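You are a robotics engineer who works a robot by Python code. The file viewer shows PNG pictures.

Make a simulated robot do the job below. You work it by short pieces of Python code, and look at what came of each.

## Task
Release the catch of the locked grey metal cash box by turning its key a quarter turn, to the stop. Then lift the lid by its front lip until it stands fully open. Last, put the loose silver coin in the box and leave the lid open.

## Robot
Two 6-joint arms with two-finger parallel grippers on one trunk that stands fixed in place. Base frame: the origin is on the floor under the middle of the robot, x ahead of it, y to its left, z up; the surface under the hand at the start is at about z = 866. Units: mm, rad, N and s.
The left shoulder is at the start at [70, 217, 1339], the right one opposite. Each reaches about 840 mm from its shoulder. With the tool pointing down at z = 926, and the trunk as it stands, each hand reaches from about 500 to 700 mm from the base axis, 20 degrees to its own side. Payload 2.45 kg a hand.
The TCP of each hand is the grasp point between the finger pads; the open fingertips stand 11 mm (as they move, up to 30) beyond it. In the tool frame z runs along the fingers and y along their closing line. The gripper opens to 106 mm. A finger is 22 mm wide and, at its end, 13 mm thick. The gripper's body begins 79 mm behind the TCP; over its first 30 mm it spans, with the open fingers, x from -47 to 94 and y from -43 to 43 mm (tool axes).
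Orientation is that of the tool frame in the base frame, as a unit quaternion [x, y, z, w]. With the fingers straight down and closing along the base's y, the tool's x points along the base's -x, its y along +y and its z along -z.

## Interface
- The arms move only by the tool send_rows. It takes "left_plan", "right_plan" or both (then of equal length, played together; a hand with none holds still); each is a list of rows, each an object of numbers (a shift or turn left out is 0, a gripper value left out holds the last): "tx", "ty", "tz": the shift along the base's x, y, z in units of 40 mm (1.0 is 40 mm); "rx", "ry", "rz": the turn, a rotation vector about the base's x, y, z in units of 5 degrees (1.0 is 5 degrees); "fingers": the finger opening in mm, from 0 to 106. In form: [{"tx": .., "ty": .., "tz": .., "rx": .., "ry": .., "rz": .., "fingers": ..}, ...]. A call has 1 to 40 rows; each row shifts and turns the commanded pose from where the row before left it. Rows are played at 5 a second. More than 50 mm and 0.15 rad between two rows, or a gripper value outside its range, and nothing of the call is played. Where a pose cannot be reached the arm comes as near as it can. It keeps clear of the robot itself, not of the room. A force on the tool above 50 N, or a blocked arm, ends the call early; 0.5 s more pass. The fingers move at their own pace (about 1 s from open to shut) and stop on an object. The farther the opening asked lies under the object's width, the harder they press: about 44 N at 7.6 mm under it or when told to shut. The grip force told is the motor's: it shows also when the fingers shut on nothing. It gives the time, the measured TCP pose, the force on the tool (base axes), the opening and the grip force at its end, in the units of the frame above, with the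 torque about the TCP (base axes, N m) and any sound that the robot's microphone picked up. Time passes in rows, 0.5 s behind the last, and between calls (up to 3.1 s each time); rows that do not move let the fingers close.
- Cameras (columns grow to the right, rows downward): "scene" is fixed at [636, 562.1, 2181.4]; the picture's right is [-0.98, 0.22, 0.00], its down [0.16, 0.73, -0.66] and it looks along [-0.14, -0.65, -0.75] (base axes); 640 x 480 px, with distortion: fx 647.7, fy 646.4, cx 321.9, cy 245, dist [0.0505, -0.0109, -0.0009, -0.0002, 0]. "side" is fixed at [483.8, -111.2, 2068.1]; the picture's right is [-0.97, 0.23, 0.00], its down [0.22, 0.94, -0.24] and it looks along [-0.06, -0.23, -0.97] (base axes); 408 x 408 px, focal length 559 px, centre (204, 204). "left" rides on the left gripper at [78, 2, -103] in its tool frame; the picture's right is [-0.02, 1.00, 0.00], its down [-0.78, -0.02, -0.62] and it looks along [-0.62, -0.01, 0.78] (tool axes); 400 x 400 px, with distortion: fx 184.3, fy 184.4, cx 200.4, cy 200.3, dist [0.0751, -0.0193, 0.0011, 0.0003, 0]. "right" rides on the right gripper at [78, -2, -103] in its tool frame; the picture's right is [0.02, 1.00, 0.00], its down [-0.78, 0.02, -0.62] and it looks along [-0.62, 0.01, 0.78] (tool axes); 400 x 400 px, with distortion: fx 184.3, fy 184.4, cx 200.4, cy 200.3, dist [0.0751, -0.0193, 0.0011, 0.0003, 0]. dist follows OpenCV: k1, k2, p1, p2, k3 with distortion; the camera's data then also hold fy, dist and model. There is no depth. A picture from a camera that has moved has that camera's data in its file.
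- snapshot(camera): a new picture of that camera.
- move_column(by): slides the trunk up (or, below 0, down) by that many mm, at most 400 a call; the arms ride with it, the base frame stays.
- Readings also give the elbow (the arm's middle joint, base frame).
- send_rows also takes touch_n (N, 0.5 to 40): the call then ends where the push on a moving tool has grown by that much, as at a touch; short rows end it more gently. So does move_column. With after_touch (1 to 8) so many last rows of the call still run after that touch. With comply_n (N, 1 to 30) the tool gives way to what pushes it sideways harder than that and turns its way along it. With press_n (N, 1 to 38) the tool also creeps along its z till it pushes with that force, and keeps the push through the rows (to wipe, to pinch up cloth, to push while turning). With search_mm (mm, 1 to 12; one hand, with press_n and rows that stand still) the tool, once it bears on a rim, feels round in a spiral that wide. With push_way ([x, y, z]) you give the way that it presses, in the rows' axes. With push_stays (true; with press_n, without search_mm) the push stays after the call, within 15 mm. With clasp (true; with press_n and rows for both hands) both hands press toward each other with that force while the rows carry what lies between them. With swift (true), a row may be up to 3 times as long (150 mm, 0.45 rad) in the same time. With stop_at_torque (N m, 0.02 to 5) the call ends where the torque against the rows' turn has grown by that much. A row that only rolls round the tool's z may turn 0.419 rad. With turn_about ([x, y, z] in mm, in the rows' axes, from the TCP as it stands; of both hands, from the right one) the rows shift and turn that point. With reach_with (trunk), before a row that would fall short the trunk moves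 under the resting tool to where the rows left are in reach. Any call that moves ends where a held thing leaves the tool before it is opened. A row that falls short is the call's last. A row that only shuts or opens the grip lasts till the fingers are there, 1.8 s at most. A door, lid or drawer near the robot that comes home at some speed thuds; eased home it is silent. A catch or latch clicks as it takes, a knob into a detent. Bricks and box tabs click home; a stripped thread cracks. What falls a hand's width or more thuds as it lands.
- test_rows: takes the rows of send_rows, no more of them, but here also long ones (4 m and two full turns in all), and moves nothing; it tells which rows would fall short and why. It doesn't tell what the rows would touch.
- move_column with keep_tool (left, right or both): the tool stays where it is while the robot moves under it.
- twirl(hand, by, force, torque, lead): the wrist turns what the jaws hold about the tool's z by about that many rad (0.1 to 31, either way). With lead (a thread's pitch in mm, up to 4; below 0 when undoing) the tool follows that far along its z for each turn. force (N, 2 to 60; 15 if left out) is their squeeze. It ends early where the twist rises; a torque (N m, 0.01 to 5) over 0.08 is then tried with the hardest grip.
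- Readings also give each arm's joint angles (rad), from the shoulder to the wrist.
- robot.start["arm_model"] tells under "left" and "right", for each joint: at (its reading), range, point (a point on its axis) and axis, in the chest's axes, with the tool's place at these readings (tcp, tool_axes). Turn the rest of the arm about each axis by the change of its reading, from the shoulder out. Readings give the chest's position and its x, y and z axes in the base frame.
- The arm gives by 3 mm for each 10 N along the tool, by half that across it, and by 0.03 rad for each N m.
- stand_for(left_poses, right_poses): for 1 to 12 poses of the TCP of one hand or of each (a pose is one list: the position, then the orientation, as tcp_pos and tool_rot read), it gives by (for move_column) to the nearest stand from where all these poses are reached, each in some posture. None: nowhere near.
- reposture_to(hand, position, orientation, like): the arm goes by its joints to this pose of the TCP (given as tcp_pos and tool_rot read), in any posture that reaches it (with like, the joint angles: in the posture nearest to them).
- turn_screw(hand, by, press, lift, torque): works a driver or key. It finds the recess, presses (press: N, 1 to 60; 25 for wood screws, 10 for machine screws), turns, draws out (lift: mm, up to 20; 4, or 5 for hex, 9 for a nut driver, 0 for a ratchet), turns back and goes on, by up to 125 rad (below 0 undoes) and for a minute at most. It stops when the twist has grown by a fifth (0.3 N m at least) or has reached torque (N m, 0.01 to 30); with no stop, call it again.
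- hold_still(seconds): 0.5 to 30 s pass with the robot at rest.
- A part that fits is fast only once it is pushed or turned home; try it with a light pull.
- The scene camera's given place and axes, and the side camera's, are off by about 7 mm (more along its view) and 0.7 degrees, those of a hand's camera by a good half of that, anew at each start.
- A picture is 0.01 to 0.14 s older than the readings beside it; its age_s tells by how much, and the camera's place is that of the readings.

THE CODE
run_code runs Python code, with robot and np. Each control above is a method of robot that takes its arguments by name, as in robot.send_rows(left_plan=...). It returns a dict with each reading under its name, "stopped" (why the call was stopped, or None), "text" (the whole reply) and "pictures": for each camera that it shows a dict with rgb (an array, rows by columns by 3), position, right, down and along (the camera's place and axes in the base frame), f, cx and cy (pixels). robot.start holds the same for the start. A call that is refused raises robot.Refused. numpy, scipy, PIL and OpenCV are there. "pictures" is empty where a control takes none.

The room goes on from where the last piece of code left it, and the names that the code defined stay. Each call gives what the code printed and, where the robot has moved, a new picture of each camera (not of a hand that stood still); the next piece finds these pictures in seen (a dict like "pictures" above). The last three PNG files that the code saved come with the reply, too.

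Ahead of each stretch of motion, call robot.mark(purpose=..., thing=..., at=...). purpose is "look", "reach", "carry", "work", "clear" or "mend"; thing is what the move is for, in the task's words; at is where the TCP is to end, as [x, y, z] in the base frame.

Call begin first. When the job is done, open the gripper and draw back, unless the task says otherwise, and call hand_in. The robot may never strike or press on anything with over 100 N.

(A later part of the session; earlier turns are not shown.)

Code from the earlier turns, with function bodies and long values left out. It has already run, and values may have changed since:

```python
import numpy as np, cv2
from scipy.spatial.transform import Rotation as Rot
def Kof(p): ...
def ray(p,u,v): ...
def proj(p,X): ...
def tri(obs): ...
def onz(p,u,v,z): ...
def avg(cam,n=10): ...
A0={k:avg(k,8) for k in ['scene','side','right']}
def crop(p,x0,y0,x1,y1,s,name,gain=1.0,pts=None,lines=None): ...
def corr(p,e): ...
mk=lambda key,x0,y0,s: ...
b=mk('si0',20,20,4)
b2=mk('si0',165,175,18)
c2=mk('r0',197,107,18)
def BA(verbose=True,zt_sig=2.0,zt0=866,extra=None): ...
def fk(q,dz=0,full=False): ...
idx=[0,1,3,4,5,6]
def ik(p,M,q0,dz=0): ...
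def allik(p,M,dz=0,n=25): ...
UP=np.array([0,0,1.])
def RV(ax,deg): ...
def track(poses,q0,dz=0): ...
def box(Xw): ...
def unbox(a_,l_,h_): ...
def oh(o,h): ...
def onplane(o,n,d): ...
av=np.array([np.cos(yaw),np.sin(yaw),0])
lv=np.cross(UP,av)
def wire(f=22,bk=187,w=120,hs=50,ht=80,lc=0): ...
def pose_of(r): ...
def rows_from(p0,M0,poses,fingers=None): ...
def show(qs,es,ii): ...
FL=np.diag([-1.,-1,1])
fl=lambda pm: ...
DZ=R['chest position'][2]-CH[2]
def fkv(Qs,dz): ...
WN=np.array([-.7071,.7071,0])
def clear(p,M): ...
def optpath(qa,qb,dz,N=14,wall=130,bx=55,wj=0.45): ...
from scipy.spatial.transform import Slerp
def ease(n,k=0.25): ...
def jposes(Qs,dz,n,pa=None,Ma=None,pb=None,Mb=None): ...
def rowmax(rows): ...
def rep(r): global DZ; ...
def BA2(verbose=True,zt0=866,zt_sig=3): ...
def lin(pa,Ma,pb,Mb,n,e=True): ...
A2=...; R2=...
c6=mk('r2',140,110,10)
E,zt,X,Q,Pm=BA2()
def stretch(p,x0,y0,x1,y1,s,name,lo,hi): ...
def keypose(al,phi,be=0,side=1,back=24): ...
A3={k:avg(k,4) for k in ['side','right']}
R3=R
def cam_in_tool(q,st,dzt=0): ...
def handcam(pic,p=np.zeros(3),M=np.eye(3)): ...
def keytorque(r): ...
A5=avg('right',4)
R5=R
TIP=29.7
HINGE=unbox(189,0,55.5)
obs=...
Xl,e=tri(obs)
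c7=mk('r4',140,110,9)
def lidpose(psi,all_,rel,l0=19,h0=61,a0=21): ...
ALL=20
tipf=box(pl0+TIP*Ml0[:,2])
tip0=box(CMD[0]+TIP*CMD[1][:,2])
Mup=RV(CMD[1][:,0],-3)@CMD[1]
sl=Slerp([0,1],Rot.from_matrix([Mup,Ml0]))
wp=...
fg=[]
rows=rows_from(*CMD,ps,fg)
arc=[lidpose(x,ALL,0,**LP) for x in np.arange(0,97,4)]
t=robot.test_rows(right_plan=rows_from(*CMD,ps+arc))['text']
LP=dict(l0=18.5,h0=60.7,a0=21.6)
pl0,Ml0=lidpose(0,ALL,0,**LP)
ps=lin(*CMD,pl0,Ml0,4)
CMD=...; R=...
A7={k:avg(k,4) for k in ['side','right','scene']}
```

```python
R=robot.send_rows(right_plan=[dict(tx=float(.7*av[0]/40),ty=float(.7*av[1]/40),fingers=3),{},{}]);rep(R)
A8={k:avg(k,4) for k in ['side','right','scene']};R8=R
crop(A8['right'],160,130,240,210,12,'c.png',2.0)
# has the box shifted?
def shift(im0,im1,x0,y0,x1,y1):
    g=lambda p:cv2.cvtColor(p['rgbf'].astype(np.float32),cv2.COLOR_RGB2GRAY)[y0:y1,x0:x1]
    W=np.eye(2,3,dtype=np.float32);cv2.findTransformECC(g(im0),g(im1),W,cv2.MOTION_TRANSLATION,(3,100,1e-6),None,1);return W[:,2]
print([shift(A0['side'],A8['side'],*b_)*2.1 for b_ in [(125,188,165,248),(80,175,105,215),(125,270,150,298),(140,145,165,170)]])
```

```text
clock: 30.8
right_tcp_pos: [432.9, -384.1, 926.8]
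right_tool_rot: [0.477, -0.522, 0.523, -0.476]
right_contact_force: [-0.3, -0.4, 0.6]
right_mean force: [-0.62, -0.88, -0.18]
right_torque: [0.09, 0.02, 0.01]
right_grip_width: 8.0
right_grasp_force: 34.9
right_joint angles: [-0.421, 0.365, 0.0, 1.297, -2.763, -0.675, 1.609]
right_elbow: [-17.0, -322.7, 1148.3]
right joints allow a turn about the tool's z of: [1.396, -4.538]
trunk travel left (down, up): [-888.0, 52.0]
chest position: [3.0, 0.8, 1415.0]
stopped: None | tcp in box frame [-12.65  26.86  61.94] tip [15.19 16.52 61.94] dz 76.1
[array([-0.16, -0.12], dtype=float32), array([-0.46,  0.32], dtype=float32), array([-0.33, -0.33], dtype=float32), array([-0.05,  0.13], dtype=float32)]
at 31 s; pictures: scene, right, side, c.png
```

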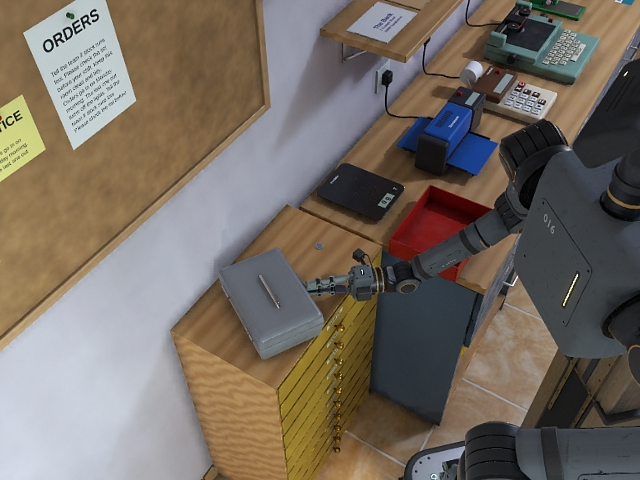

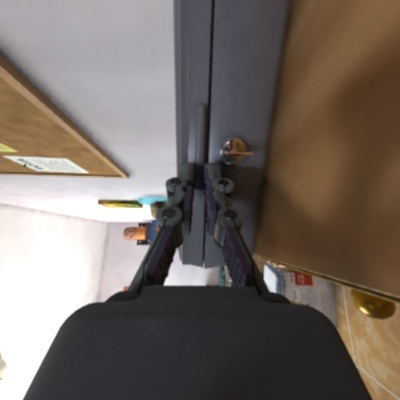

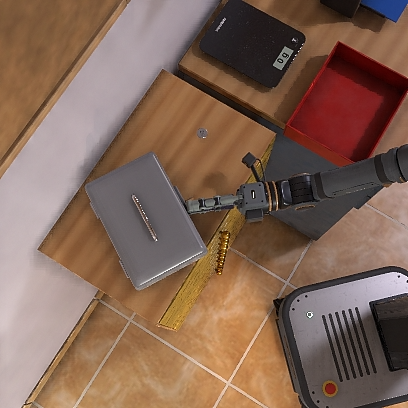

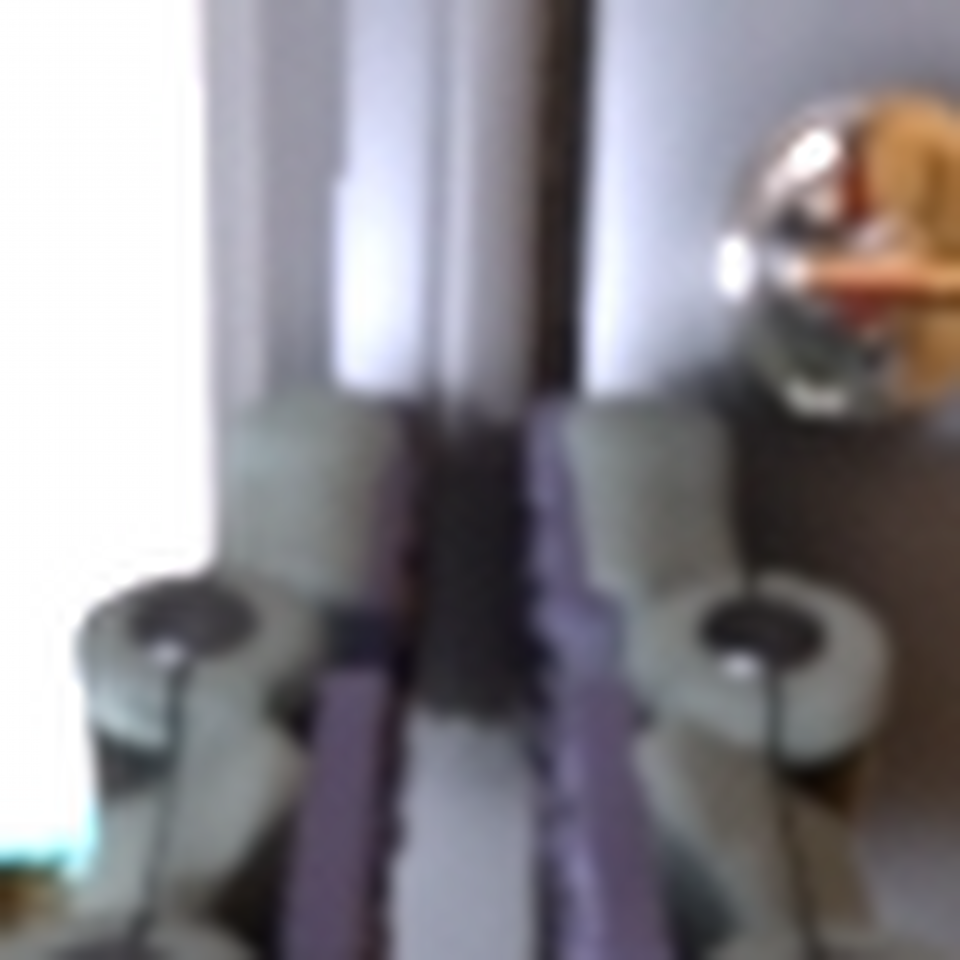

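```python
pL,ML=pose_of(R8)[0],Ml0.copy()
def arcpose(psi,off=np.zeros(3)):
    Rm=RV(lv,psi);return HINGE+Rm@(pL-HINGE)+off,Rm@ML
def lidforce(r,psi):
    F=np.array(r.get('right_mean force',r['right_contact_force']));Rm=RV(lv,psi);p,M=pose_of(r);tip=p+TIP*M[:,2]
    T=np.array(r['right_torque'])+np.cross((p-tip)/1000,F)
    print('psi',psi,'F toward hinge %.1f, left %.1f, opening way %.1f'%(F@(Rm@av),F@lv,F@(Rm@UP)),'T at tip',np.array([T@(Rm@av),T@lv,T@(Rm@UP)]),'hinge T %.2f'%((T+np.cross((tip-HINGE)/1000,F))@lv))
robot.mark(purpose='work',thing='lid of the cash box',at=[float(v) for v in arcpose(100)[0]])
CMD=arcpose(0);ps=[arcpose(x) for x in np.cumsum([.6,1,1.3,1.4,1.4,1.3])]
R=robot.send_rows(right_plan=rows_from(*CMD,ps),touch_n=8);rep(R);lidforce(R,7)
if R['stopped'] is None: CMD=ps[-1]
A9=avg('right',4);crop(A9,130,90,300,280,6,'c.png',2.0)
```

```text
clock: 32.5
right_tcp_pos: [435.6, -383.1, 950.2]
right_tool_rot: [-0.515, 0.541, -0.5, 0.438]
right_contact_force: [-2.8, -1.9, -2.2]
right_torque: [0.16, 0.04, -0.22]
right_grip_width: 8.0
right_grasp_force: 35.2
right_joint angles: [-0.531, 0.45, 0.0, 1.543, -2.505, -0.447, 1.375]
right_elbow: [-42.1, -346.6, 1171.9]
right joints allow a turn about the tool's z of: [1.571, -4.363]
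trunk travel left (down, up): [-888.0, 52.0]
chest position: [2.0, -1.1, 1414.8]
stopped: None | tcp in box frame [-9.78 27.12 85.34] tip [17.89 16.89 81.89] dz 75.9
psi 7 F toward hinge -2.9, left -1.1, opening way -2.6 T at tip [ 0.16 -0.07 -0.14] hinge T -0.54
at 33 s; pictures: scene, right, side, c.png
```

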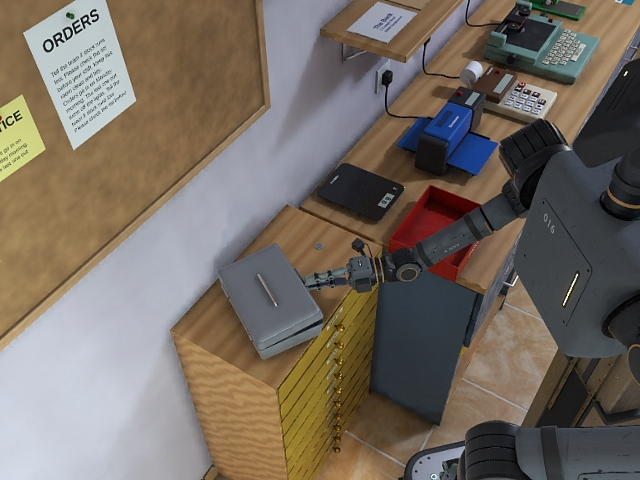

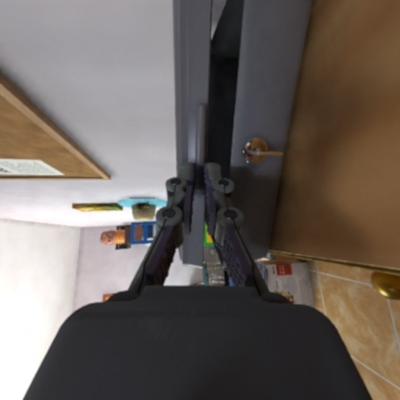

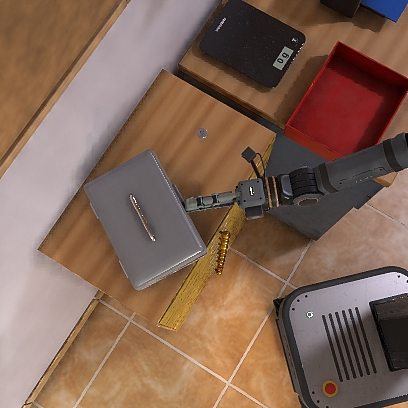

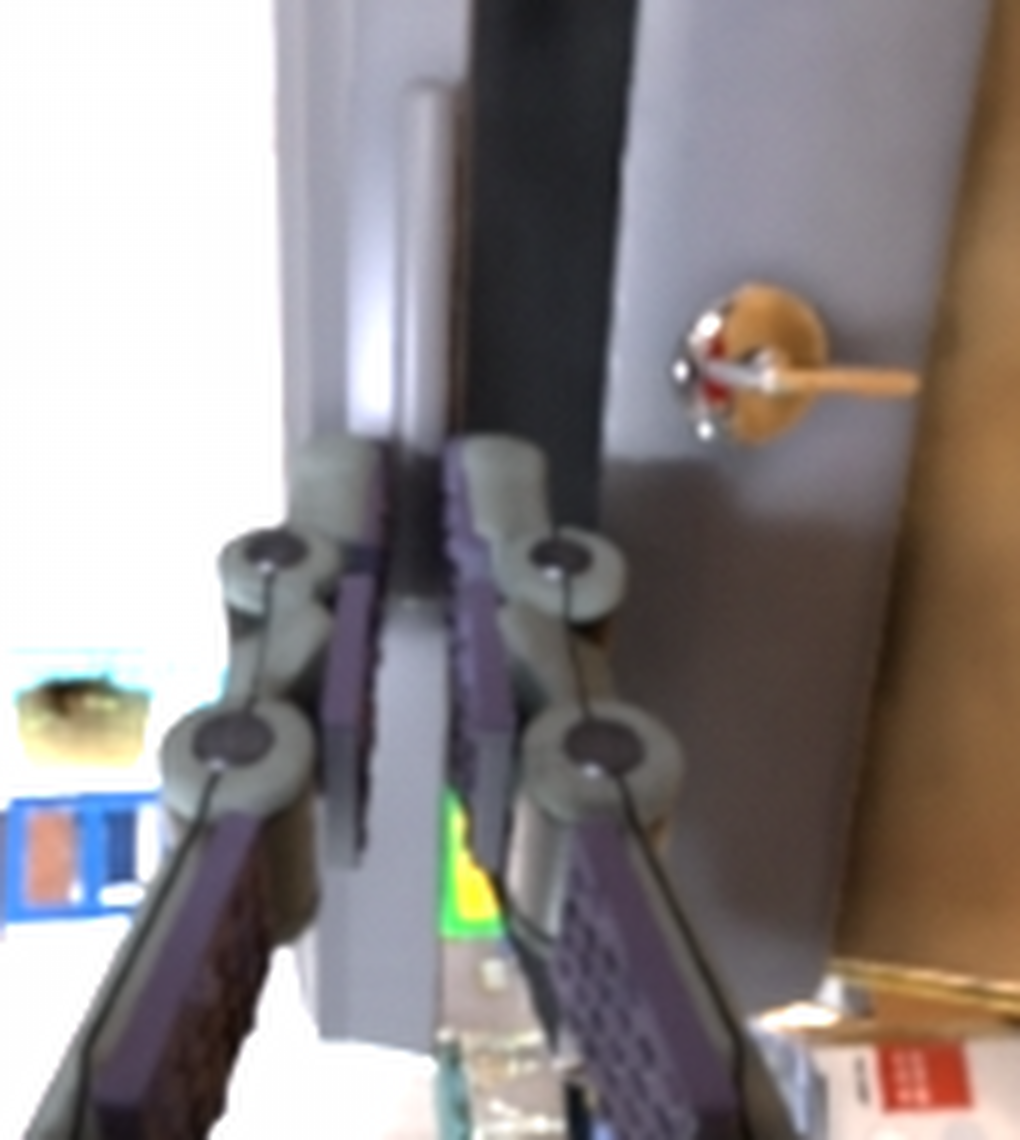

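```python
ang=7+np.cumsum([1.5,2,2,2,2,2,2,2,2,2,2.5,3,3,3,3,2.5,1.5]);print(ang)
ps=[arcpose(x) for x in ang]
rows=rows_from(*CMD,ps)
t=robot.test_rows(right_plan=rows)['text'];print(t)
if t.startswith('every'):
    R=robot.send_rows(right_plan=rows);rep(R);lidforce(R,ang[-1])
    if R['stopped'] is None: CMD=ps[-1]
    print(CMD[0])
    A9={k:avg(k,4) for k in ['side','right','scene']};R9=R;crop(A9['right'],130,90,300,280,6,'c.png',2.0)
```

```text
[ 8.5 10.5 12.5 14.5 16.5 18.5 20.5 22.5 24.5 26.5 29.  32.  35.  38.  41.  43.5 45. ]
every row is in reach
clock: 36.5
right_tcp_pos: [495.3, -365.7, 1067.1]
right_tool_rot: [0.683, -0.606, 0.356, -0.199]
right_contact_force: [-2.5, -0.9, -0.1]
right_torque: [0.04, 0.14, 0.03]
right_grip_width: 8.0
right_grasp_force: 35.2
right_joint angles: [-0.349, 0.857, 0.0, 2.129, 0.225, -0.955, -1.101]
right_elbow: [31.0, -444.7, 1222.8]
right joints allow a turn about the tool's z of: [4.014, -1.92]
trunk travel left (down, up): [-888.0, 52.0]
chest position: [1.9, -0.8, 1414.8]
stopped: None | tcp in box frame [ 52.39  28.37 202.24] tip [ 72.01  18.16 182.42] dz 75.9
psi 45.0 F toward hinge -1.8, left -0.2, opening way -1.9 T at tip [0.01 0.07 0.1 ] hinge T -0.28
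[ 494.32 -367.53 1067.5 ]
at 36 s; pictures: scene, right, side, c.png
```

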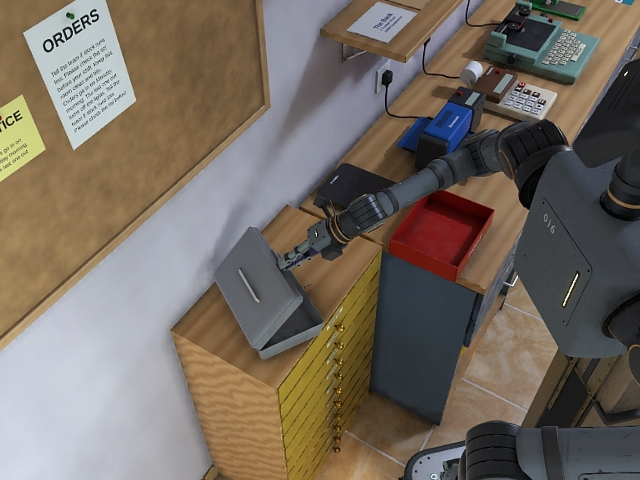

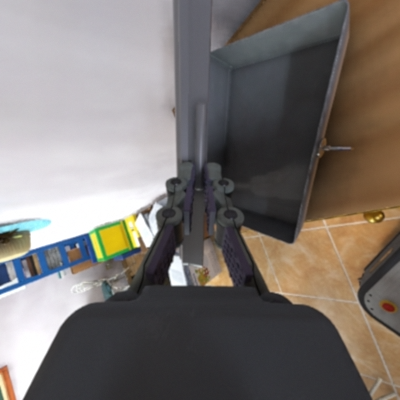

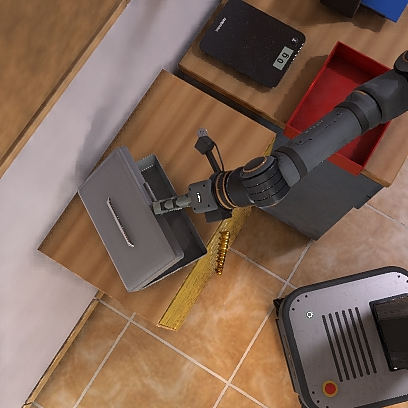

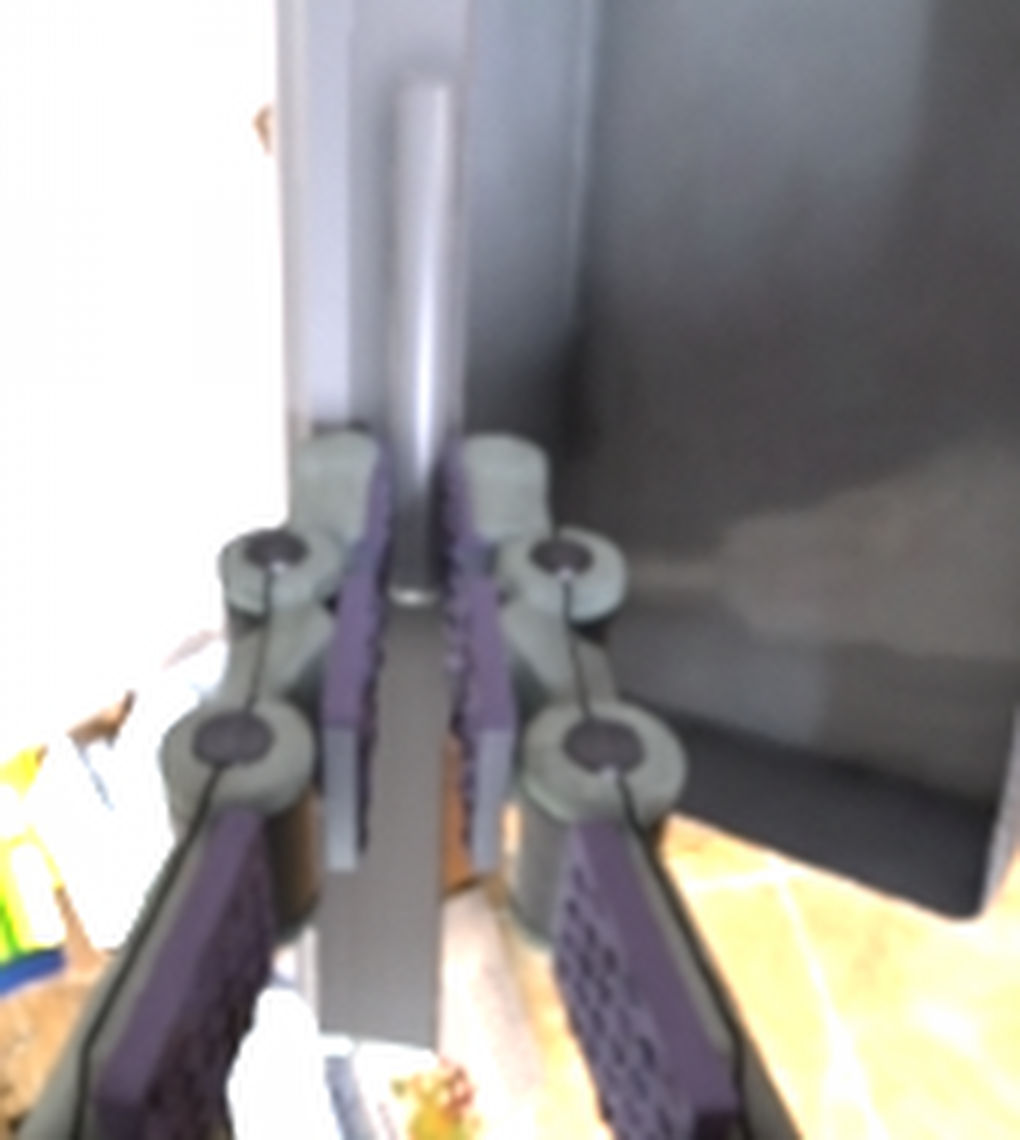

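```python
PIV=np.array([-8,-3,TIP-1.5])   # on the upper pad's tip, tool frame
def pitch_of(psi): return psi if psi<78 else 78+11*(1-np.exp(-(psi-78)/11))
def arc2(psi):
    p,M=arcpose(psi);c_=p+M@PIV;M2=RV(lv,pitch_of(psi)-psi)@M;return c_-M2@PIV,M2
aa=np.arange(45,121,5);pl=[arc2(x) for x in aa];qs,es=track(pl,R['right_joint angles'],DZ)
w,_=clear(np.array([p for p,M in pl]),np.array([M for p,M in pl]))
for x,q,e,w_ in zip(aa,qs,es,w): print(x,q[idx],'%.3f %.0f'%(e,w_))
ang=45+np.cumsum([1.5,2.5,3.5]+[4]*7+[3.5,2.5,1.5]);print(ang)
ps=[arc2(x) for x in ang];rows=rows_from(*CMD,ps)
t=robot.test_rows(right_plan=rows_from(*CMD,ps+[arc2(x) for x in range(90,113,2)]))['text'];print(t)
if t.startswith('every'):
    R=robot.send_rows(right_plan=rows);rep(R);lidforce(R,ang[-1])
    if R['stopped'] is None: CMD=ps[-1]
    print(CMD[0])
    A10={k:avg(k,4) for k in ['side','right','scene']};R10=R;crop(A10['right'],130,90,300,280,6,'c.png',1.6)
```

```text
45 [-0.35  0.87  2.12  0.23 -0.94 -1.09] 0.000 203
50 [-0.21  0.76  2.1   0.3  -1.13 -1.28] 0.000 196
55 [-0.06  0.64  2.06  0.3  -1.32 -1.44] 0.000 188
60 [ 0.08  0.52  1.99  0.25 -1.48 -1.57] 0.000 179
65 [ 0.21  0.41  1.91  0.16 -1.62 -1.69] 0.000 171
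70 [ 0.34  0.31  1.8   0.07 -1.71 -1.79] 0.000 158
75 [ 0.45  0.24  1.68 -0.03 -1.78 -1.87] 0.000 144
80 [ 0.57  0.18  1.53 -0.12 -1.82 -1.93] 0.000 130
85 [ 0.66  0.14  1.39 -0.19 -1.83 -1.95] 0.000 118
90 [ 0.74  0.11  1.26 -0.23 -1.81 -1.96] 0.000 108
95 [ 0.81  0.09  1.14 -0.25 -1.77 -1.96] 0.000 99
100 [ 0.88  0.07  1.   -0.27 -1.73 -1.95] 0.000 90
105 [ 0.96  0.06  0.86 -0.29 -1.67 -1.93] 0.000 82
110 [ 1.04  0.05  0.69 -0.3  -1.59 -1.9 ] 0.000 75
115 [ 1.17  0.04  0.43 -0.31 -1.47 -1.86] 0.000 68
120 [ 1.28  0.03  0.19 -0.32 -1.33 -1.81] 0.034 61
[46.5 49.  52.5 56.5 60.5 64.5 68.5 72.5 76.5 80.5 84.  86.5 88. ]
every row is in reach
clock: 39.5
right_tcp_pos: [627.9, -330.3, 1120.9]
right_tool_rot: [0.779, -0.601, 0.165, 0.071]
right_contact_force: [-0.4, -0.7, -0.4]
right_torque: [-0.03, 0.29, 0.15]
right_grip_width: 8.0
right_grasp_force: 35.1
right_joint angles: [0.709, 0.117, 0.0, 1.319, -0.218, -1.824, -1.97]
right_elbow: [286.3, -250.2, 1209.6]
right joints allow a turn about the tool's z of: [4.887, -1.047]
trunk travel left (down, up): [-888.0, 52.0]
chest position: [3.1, 1.0, 1414.8]
stopped: None | tcp in box frame [189.63  28.   256.04] tip [192.17  17.82 228.25] dz 75.9
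psi 88.0 F toward hinge 0.4, left -0.6, opening way -0.6 T at tip [-0.16  0.27  0.06] hinge T 0.17
[ 625.33 -332.18 1121.82]
at 40 s; pictures: scene, right, side, c.png
```

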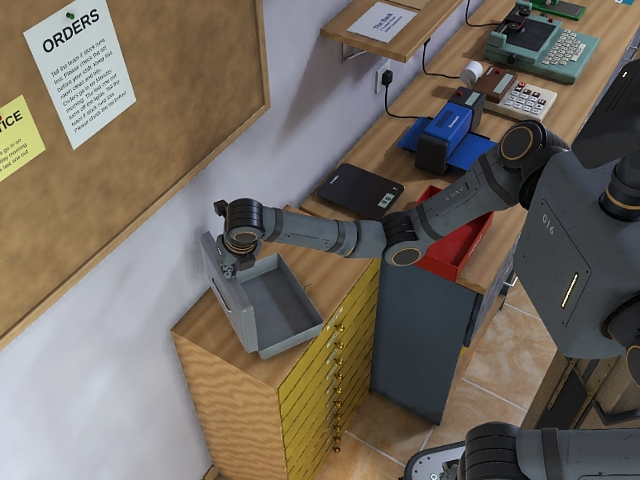

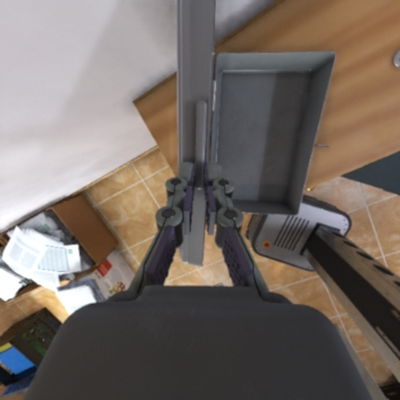

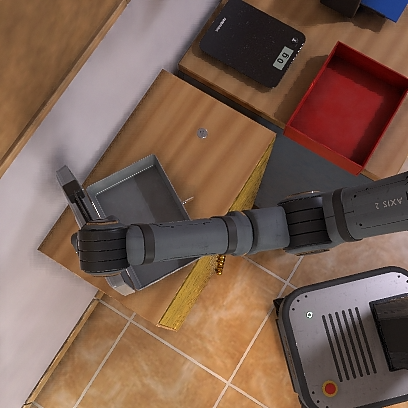

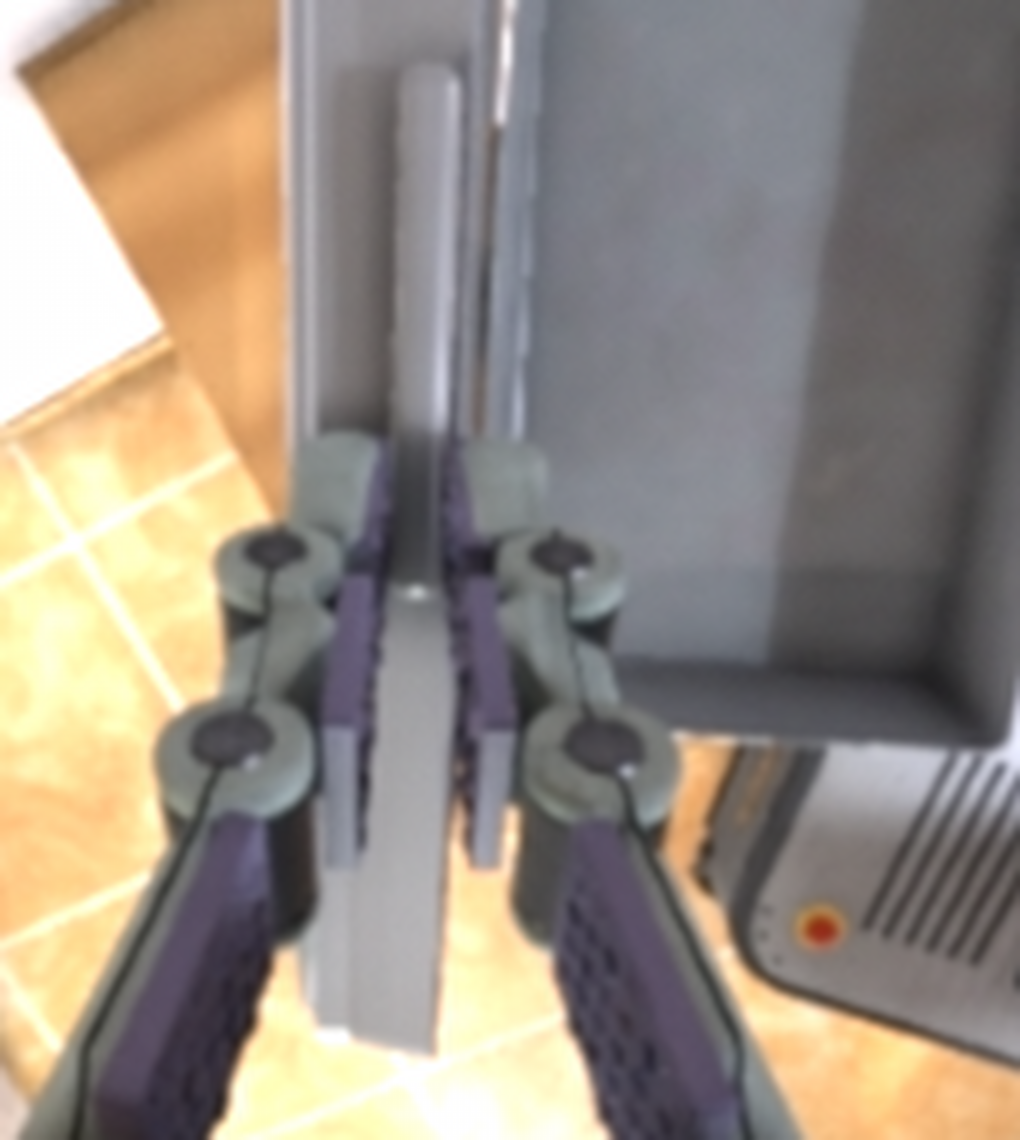

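```python
def arc3(psi):
    p,M=arc2(psi);return p+RV(lv,psi)@av*3*np.sin(np.radians(psi-pitch_of(psi)-3.4)),M
ang=88+np.cumsum([.3,.7]+[1.0]*25);ps=[arc3(x) for x in ang];rows=rows_from(*CMD,ps,14)
t=robot.test_rows(right_plan=rows)['text'];print(t,ang[-1])
R=robot.send_rows(right_plan=rows,touch_n=3);rep(R)
p,M=pose_of(R);aa=np.arange(88,120,.1);off=pose_of(R10)[0]-CMD[0]
psi=aa[np.argmin([np.linalg.norm(arc3(x)[0]+off-p) for x in aa])];lidforce(R,psi)
A11={k:avg(k,4) for k in ['side','right','scene']};R11=R;crop(A11['right'],130,90,300,280,6,'c.png',1.6);crop(A11['scene'],160,190,340,370,5,'a.png',1.3)
```

```text
every row is in reach 114.0
clock: 44.0
right_tcp_pos: [675.4, -317.3, 1112.9]
right_tool_rot: [0.781, -0.6, 0.146, 0.095]
right_contact_force: [-1.5, -1.2, -0.1]
right_torque: [-0.05, 0.09, -0.02]
right_grip_width: 13.9
right_grasp_force: 0.6
right_joint angles: [0.944, 0.061, 0.0, 0.885, -0.288, -1.688, -1.93]
right_elbow: [330.9, -234.8, 1264.7]
right joints allow a turn about the tool's z of: [4.887, -1.047]
trunk travel left (down, up): [-888.0, 52.0]
chest position: [3.0, 1.4, 1414.8]
stopped in row 20 (right hand): the force on the tool changed by as much as was asked; the commanded pose now lies on the row's line, as far along as the tool got
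stopped: stopped in row 20 (right hand): the force on the tool changed by as much as was asked; the commanded pose now lies on the row's line, as far along as the tool got | tcp in box frame [238.88  28.18 248.04] tip [239.65  18.02 220.14] dz 75.9
psi 104.09999999999908 F toward hinge 0.5, left -0.8, opening way -1.7 T at tip [ 0.    0.05 -0.  ] hinge T -0.23
at 44 s; pictures: scene, right, side, c.png, a.png
```

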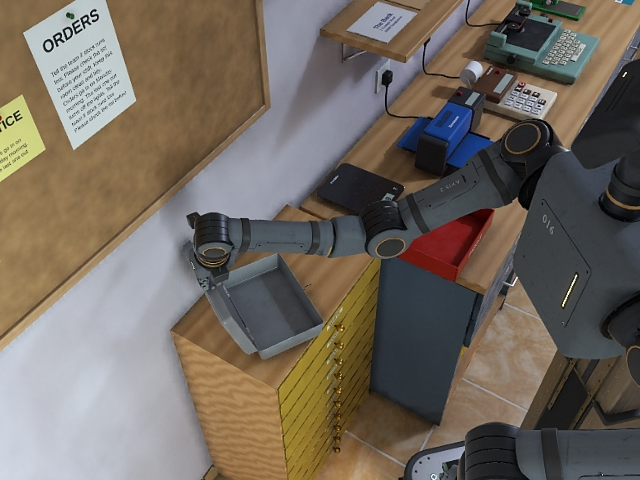

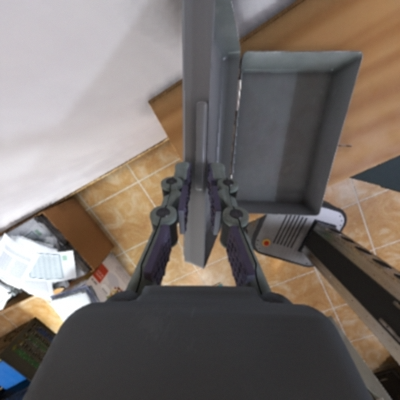

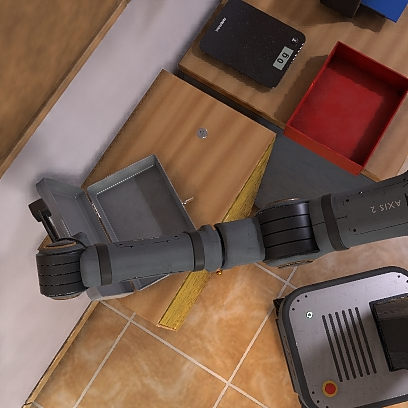

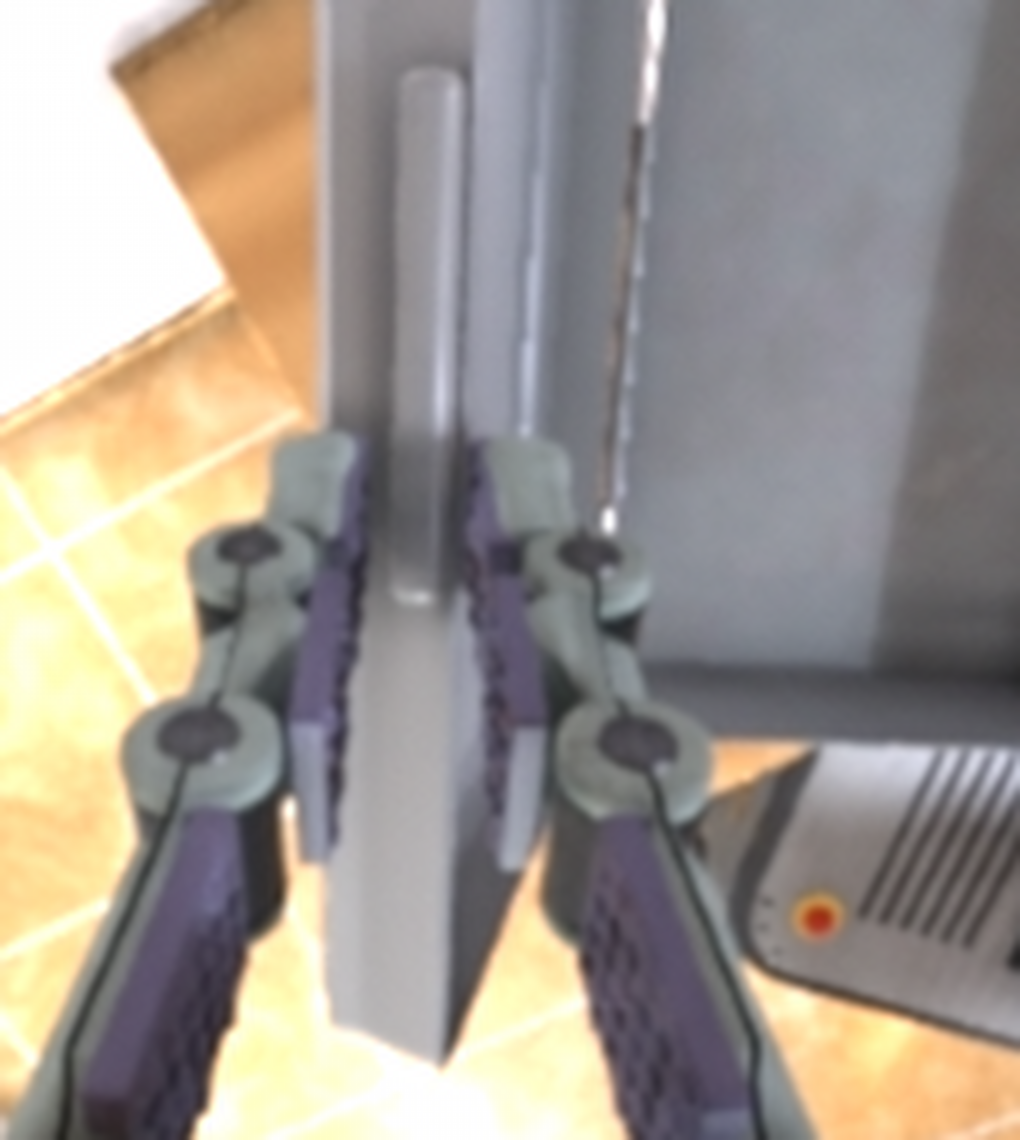

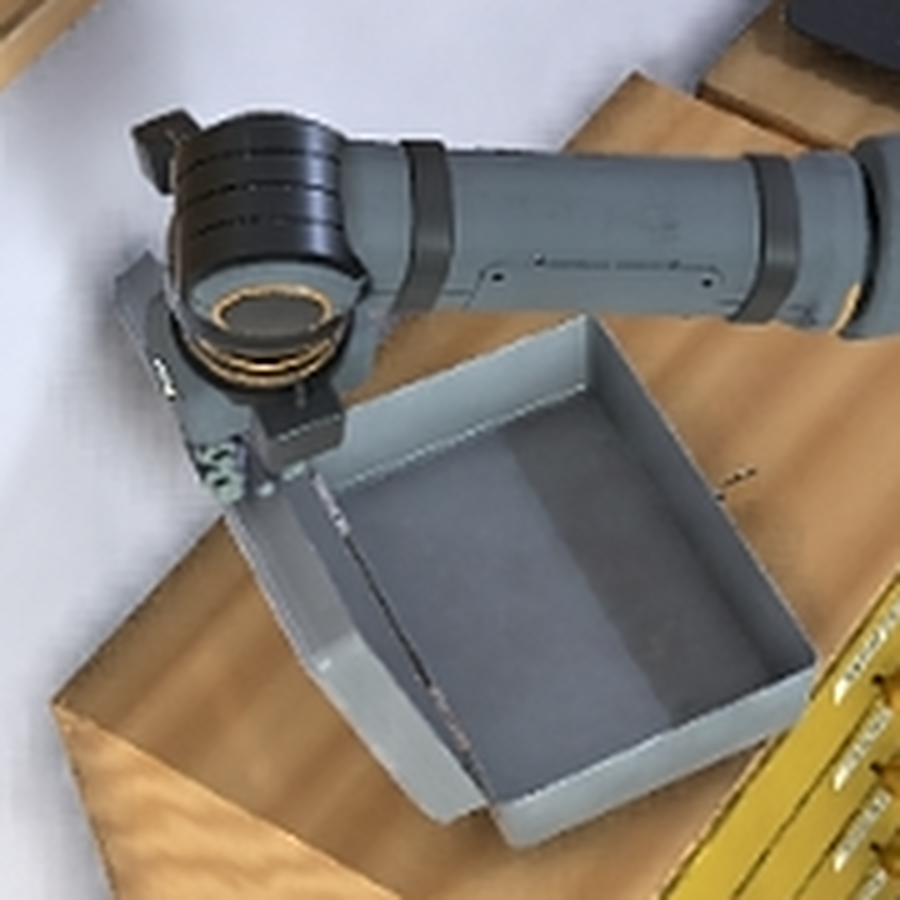

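```python
Q['r11']=handcam(A11['right'],*pose_of(R11));Q['si11']=corr(A11['side'],E['side']);Q['sc11']=corr(A11['scene'],E['scene'])
WP=X['cabBR'].copy()
# foot of the skirting board on the floor; the wall lies behind it
for o in [b(212,1275),b(335,1095)]:
    print('skirting foot, gap behind the cabinet',-(onz(Q[o[0]],o[1],o[2],0)-WP)@WN)
def lidwire(psi):
    L=[unbox(21,-122,56),unbox(21,120,56),unbox(187,120,56),unbox(187,-122,56),unbox(21,-122,56),unbox(24,-119,80),unbox(24,117,80),unbox(21,120,56)]
    return [[HINGE+RV(lv,psi)@(x-HINGE) for x in L]]
print('lid corner behind cabinet edge',-(lidwire(104.5)[0][5]-WP)@WN)
crop(Q['si11'],20,140,220,310,6,'b.png',1.4,lines=lidwire(104.5)+wire(21,187,121,55,55,-1)[1:2])
crop(Q['si11'],190,121,214,145,36,'a.png',1.4)
crop(Q['sc11'],307,234,331,258,36,'c.png',1.4)
```

```text
skirting foot, gap behind the cabinet 0.6849120658760885
skirting foot, gap behind the cabinet -3.0593771642017296
lid corner behind cabinet edge -0.9268611594313784
at 44 s; pictures: b.png, a.png, c.png
```

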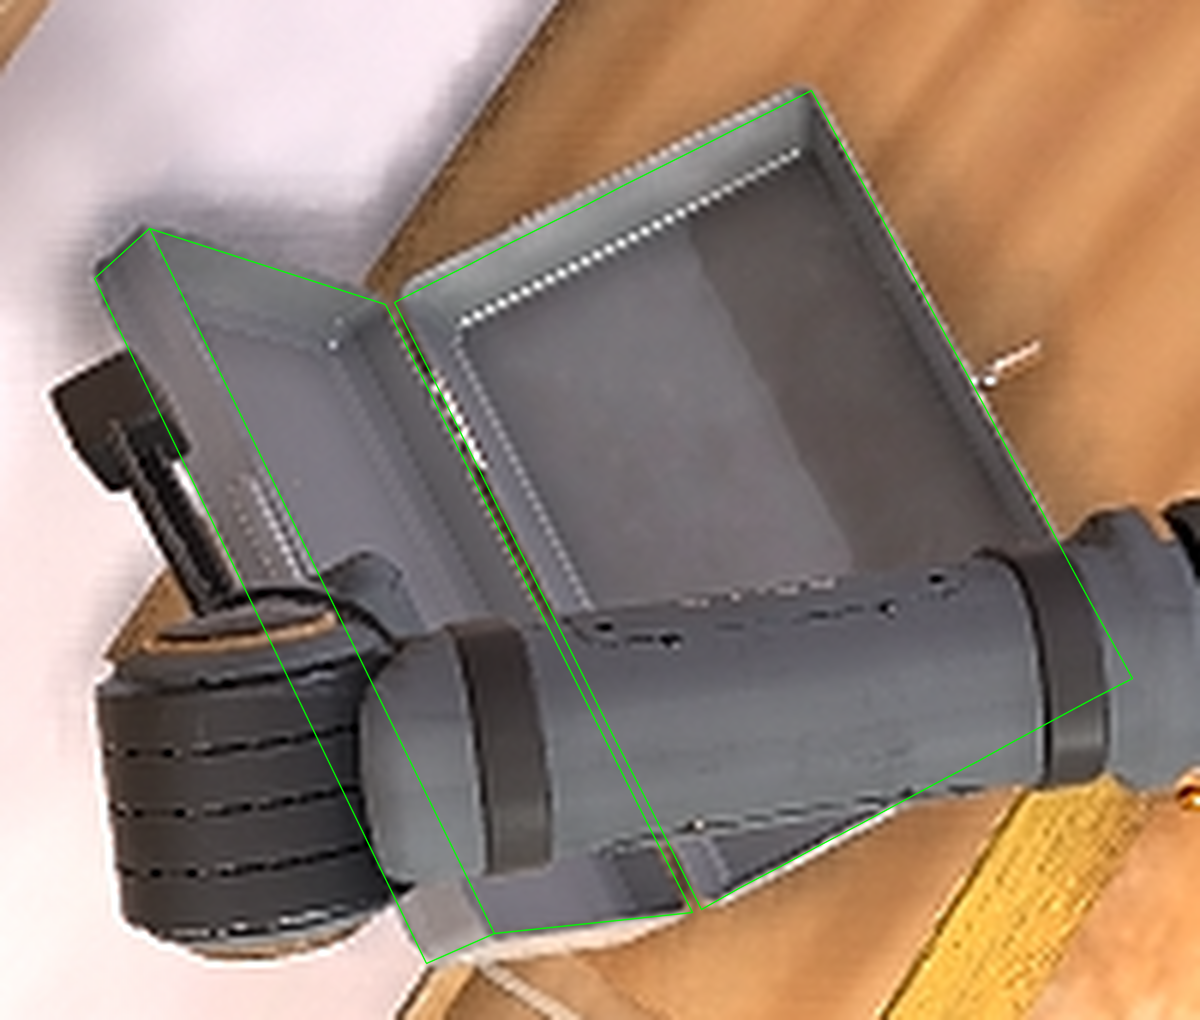

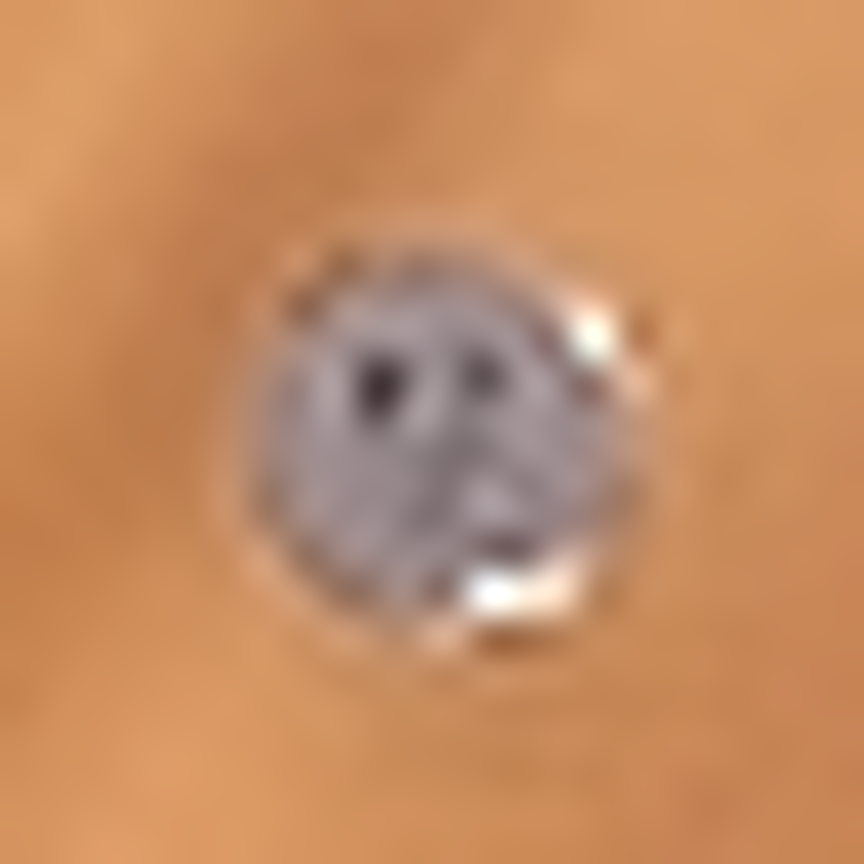

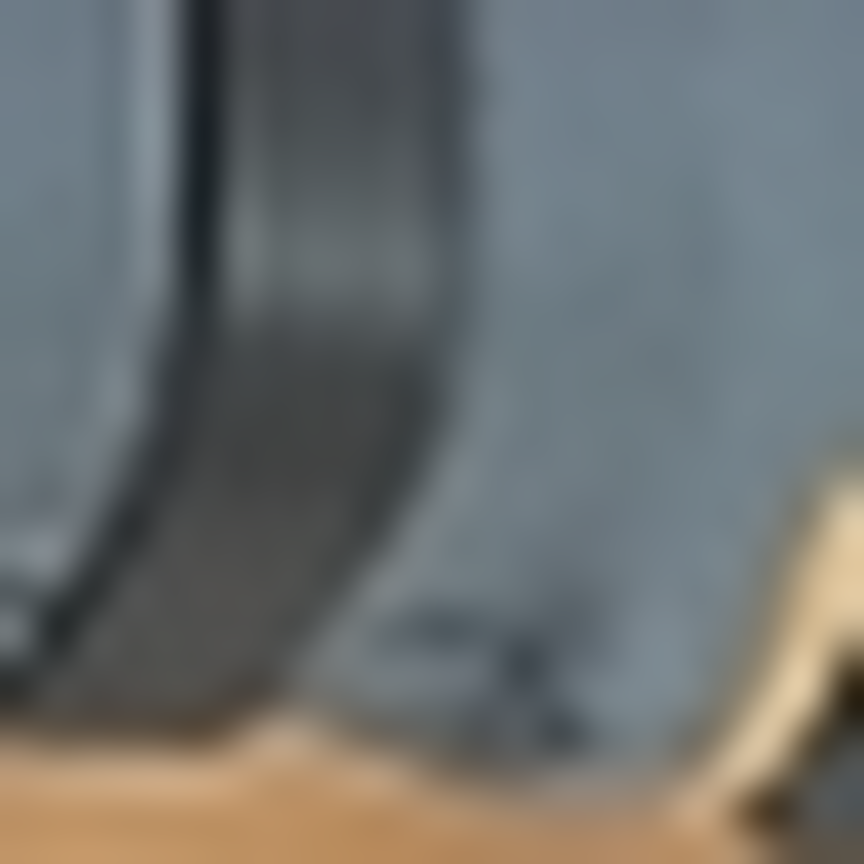

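```python
def down(yawdeg):
    x=np.array([np.cos(np.radians(yawdeg)),np.sin(np.radians(yawdeg)),0]);return np.stack([x,np.cross(-UP,x),-UP],1)
COIN=X['coin'].copy()
p0,M0=pose_of(R11);print('yaw now',np.degrees(np.arctan2(M0[1,0],M0[0,0])))
YW=-80;Md=down(YW)
ph=np.array([COIN[0],COIN[1],zt+30+18])
def bez(P,s):
    from math import comb
    P=np.array(P,float);n=len(P)-1;return sum(comb(n,i)*s**i*(1-s)**(n-i)*P[i] for i in range(n+1))
def bezpath(P,Ma,Mb,n,r0=0.,r1=1.,k=.3):
    ss=np.linspace(0,1,400);C=np.array([bez(P,s) for s in ss]);L=np.r_[0,np.cumsum(np.linalg.norm(np.diff(C,axis=0),axis=1))];L/=L[-1]
    w=Rot.from_matrix(Mb@Ma.T).as_rotvec()
    return [(bez(P,np.interp(t,L,ss)),Rot.from_rotvec(w*np.clip((t-r0)/(r1-r0),0,1)).as_matrix()@Ma) for t in ease(n,k)]
p1=p0+[0,0,14]
ps=[(p0+[0,0,1],M0),(p0+[0,0,6],M0),(p1,M0)]+bezpath([p1,p1+[-10,-5,35],p1+[-120,-70,20],ph+[0,0,130],ph],M0,Md,15,0.03,.85)
rows=[{'fingers':26}]+rows_from(p0,M0,ps,38);print(rowmax(rows))
qs,es=track(ps,R['right_joint angles'],DZ);w,_=clear(np.array([p for p,M in ps]),np.array([M for p,M in ps]))
for (p,M),q,w_ in zip(ps,qs,w): print(box(p+30*M[:,2]).round(),q[idx],'%.0f'%w_)
t=robot.test_rows(right_plan=rows)['text'];print(t,es.max())
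if t.startswith('every') and es.max()<1e-3 and w.min()>50:
    robot.mark(purpose='clear',thing='lid of the cash box',at=[float(v) for v in p1])
    R=robot.send_rows(right_plan=rows[:4]);rep(R)
    if R['stopped'] is None:
        robot.mark(purpose='reach',thing='loose silver coin',at=[float(COIN[0]),float(COIN[1]),float(zt+30)])
        R=robot.send_rows(right_plan=rows[4:]);rep(R);CMD=ps[-1];print(CMD[0],np.degrees(Rot.from_matrix(pose_of(R)[1]@CMD[1].T).as_rotvec()))
        A12={k:avg(k,4) for k in ['side','right','scene']};R12=R;crop(A12['right'],140,105,260,205,10,'c.png',1.4)
```

```text
yaw now -75.35438048075002
Traceback (most recent call last):
  File "code39", line 17, in <module>
    rows=[{'fingers':26}]+rows_from(p0,M0,ps,38);print(rowmax(rows))
                                                       ~~~~~~^^^^^^
  File "code17", line 14, in rowmax
    def rowmax(rows): return max(np.linalg.norm([r['tx'],r['ty'],r['tz']])*40 for r in rows),max(np.radians(np.linalg.norm([r['rx'],r['ry'],r['rz']])*5) for r in rows)
                             ~~~^^^^^^^^^^^^^^^^^^^^^^^^^^^^^^^^^^^^^^^^^^^^^^^^^^^^^^^^^^^^
  File "code17", line 14, in <genexpr>
    def rowmax(rows): return max(np.linalg.norm([r['tx'],r['ty'],r['tz']])*40 for r in rows),max(np.radians(np.linalg.norm([r['rx'],r['ry'],r['rz']])*5) for r in rows)
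                                                 ~^^^^^^
KeyError: 'tx'
at 44 s; pictures: none, as the robot has not moved
```

```python
print(rowmax(rows[1:]))
qs,es=track(ps,R['right_joint angles'],DZ);w,_=clear(np.array([p for p,M in ps]),np.array([M for p,M in ps]))
for (p,M),q,w_ in zip(ps,qs,w): print(box(p+30*M[:,2]).round(),q[idx],'%.0f'%w_)
t=robot.test_rows(right_plan=rows)['text'];print(t,es.max())
if t.startswith('every') and es.max()<1e-3 and w.min()>50:
    robot.mark(purpose='clear',thing='lid of the cash box',at=[float(v) for v in p1])
    R=robot.send_rows(right_plan=rows[:4]);rep(R)
    if R['stopped'] is None:
        robot.mark(purpose='reach',thing='loose silver coin',at=[float(COIN[0]),float(COIN[1]),float(zt+30)])
        R=robot.send_rows(right_plan=rows[4:]);rep(R);CMD=ps[-1];print(CMD[0],np.degrees(Rot.from_matrix(pose_of(R)[1]@CMD[1].T).as_rotvec()))
        A12={k:avg(k,4) for k in ['side','right','scene']};R12=R;crop(A12['right'],140,105,260,205,10,'c.png',1.4)
```

```text
(np.float64(42.019753468216535), np.float64(0.03840770541011564))
[240.  18. 221.] [ 0.96  0.06  0.85 -0.29 -1.67 -1.93] 86
[240.  18. 226.] [ 0.97  0.06  0.86 -0.29 -1.68 -1.93] 86
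[240.  18. 234.] [ 0.97  0.06  0.87 -0.29 -1.7  -1.94] 86
[232.  16. 243.] [ 0.95  0.07  0.94 -0.29 -1.75 -1.95] 88
[214.  11. 248.] [ 0.9   0.1   1.06 -0.25 -1.81 -1.98] 90
[189.   2. 248.] [ 0.82  0.15  1.19 -0.18 -1.87 -1.99] 92
[157. -10. 242.] [ 0.73  0.23  1.31 -0.08 -1.93 -1.99] 94
[120. -25. 231.] [ 0.63  0.35  1.43  0.07 -1.96 -1.97] 94
[ 84. -41. 216.] [ 0.53  0.48  1.5   0.25 -1.96 -1.92] 94
[ 50. -57. 199.] [ 0.42  0.62  1.55  0.44 -1.91 -1.86] 93
[ 16. -73. 180.] [ 0.3   0.76  1.56  0.63 -1.82 -1.82] 91
[-15. -89. 157.] [ 0.18  0.88  1.55  0.79 -1.7  -1.8 ] 89
[ -44. -104.  132.] [ 0.07  0.97  1.5   0.92 -1.58 -1.82] 87
[ -70. -118.  102.] [-0.    1.01  1.42  1.   -1.48 -1.88] 84
[ -87. -127.   74.] [-0.02  0.99  1.33  1.01 -1.42 -1.95] 82
[ -97. -133.   49.] [-0.02  0.95  1.26  0.97 -1.37 -2.  ] 82
[-101. -135.   30.] [ 0.    0.9   1.2   0.94 -1.35 -2.04] 82
[-101. -136.   18.] [ 0.02  0.87  1.16  0.91 -1.33 -2.07] 82
every row is in reach 5.458598070686059e-09
clock: 45.7
right_tcp_pos: [676.2, -317.9, 1127.6]
right_tool_rot: [0.781, -0.6, 0.149, 0.093]
right_contact_force: [0.0, -0.6, 0.3]
right_torque: [0.03, 0.01, 0.01]
right_grip_width: 37.3
right_grasp_force: 0.2
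right_joint angles: [0.949, 0.059, 0.0, 0.92, -0.291, -1.719, -1.941]
right_elbow: [327.7, -237.0, 1267.0]
right joints allow a turn about the tool's z of: [4.887, -1.047]
trunk travel left (down, up): [-888.0, 52.0]
chest position: [3.4, 1.5, 1414.8]
stopped: None | tcp in box frame [239.5   27.39 262.74] tip [240.46  17.17 234.87] dz 75.9
clock: 49.6
right_tcp_pos: [390.2, -565.7, 913.9]
right_tool_rot: [0.766, -0.642, 0.002, -0.001]
right_contact_force: [-0.1, -0.1, 0.9]
right_torque: [-0.03, 0.01, 0.0]
right_grip_width: 37.3
right_grasp_force: 0.0
right_joint angles: [-0.002, 0.888, 0.0, 1.18, 0.927, -1.318, -2.058]
right_elbow: [98.8, -448.2, 1227.4]
right joints allow a turn about the tool's z of: [5.061, -0.873]
trunk travel left (down, up): [-888.0, 52.0]
chest position: [2.6, 0.2, 1414.0]
stopped: None | tcp in box frame [-101.18 -137.35   49.04] tip [-101.07 -137.41   19.34] dz 75.1
[ 389.62 -564.04  912.86] [-0.06 -0.25  0.07]
at 50 s; pictures: scene, right, side, c.png
```

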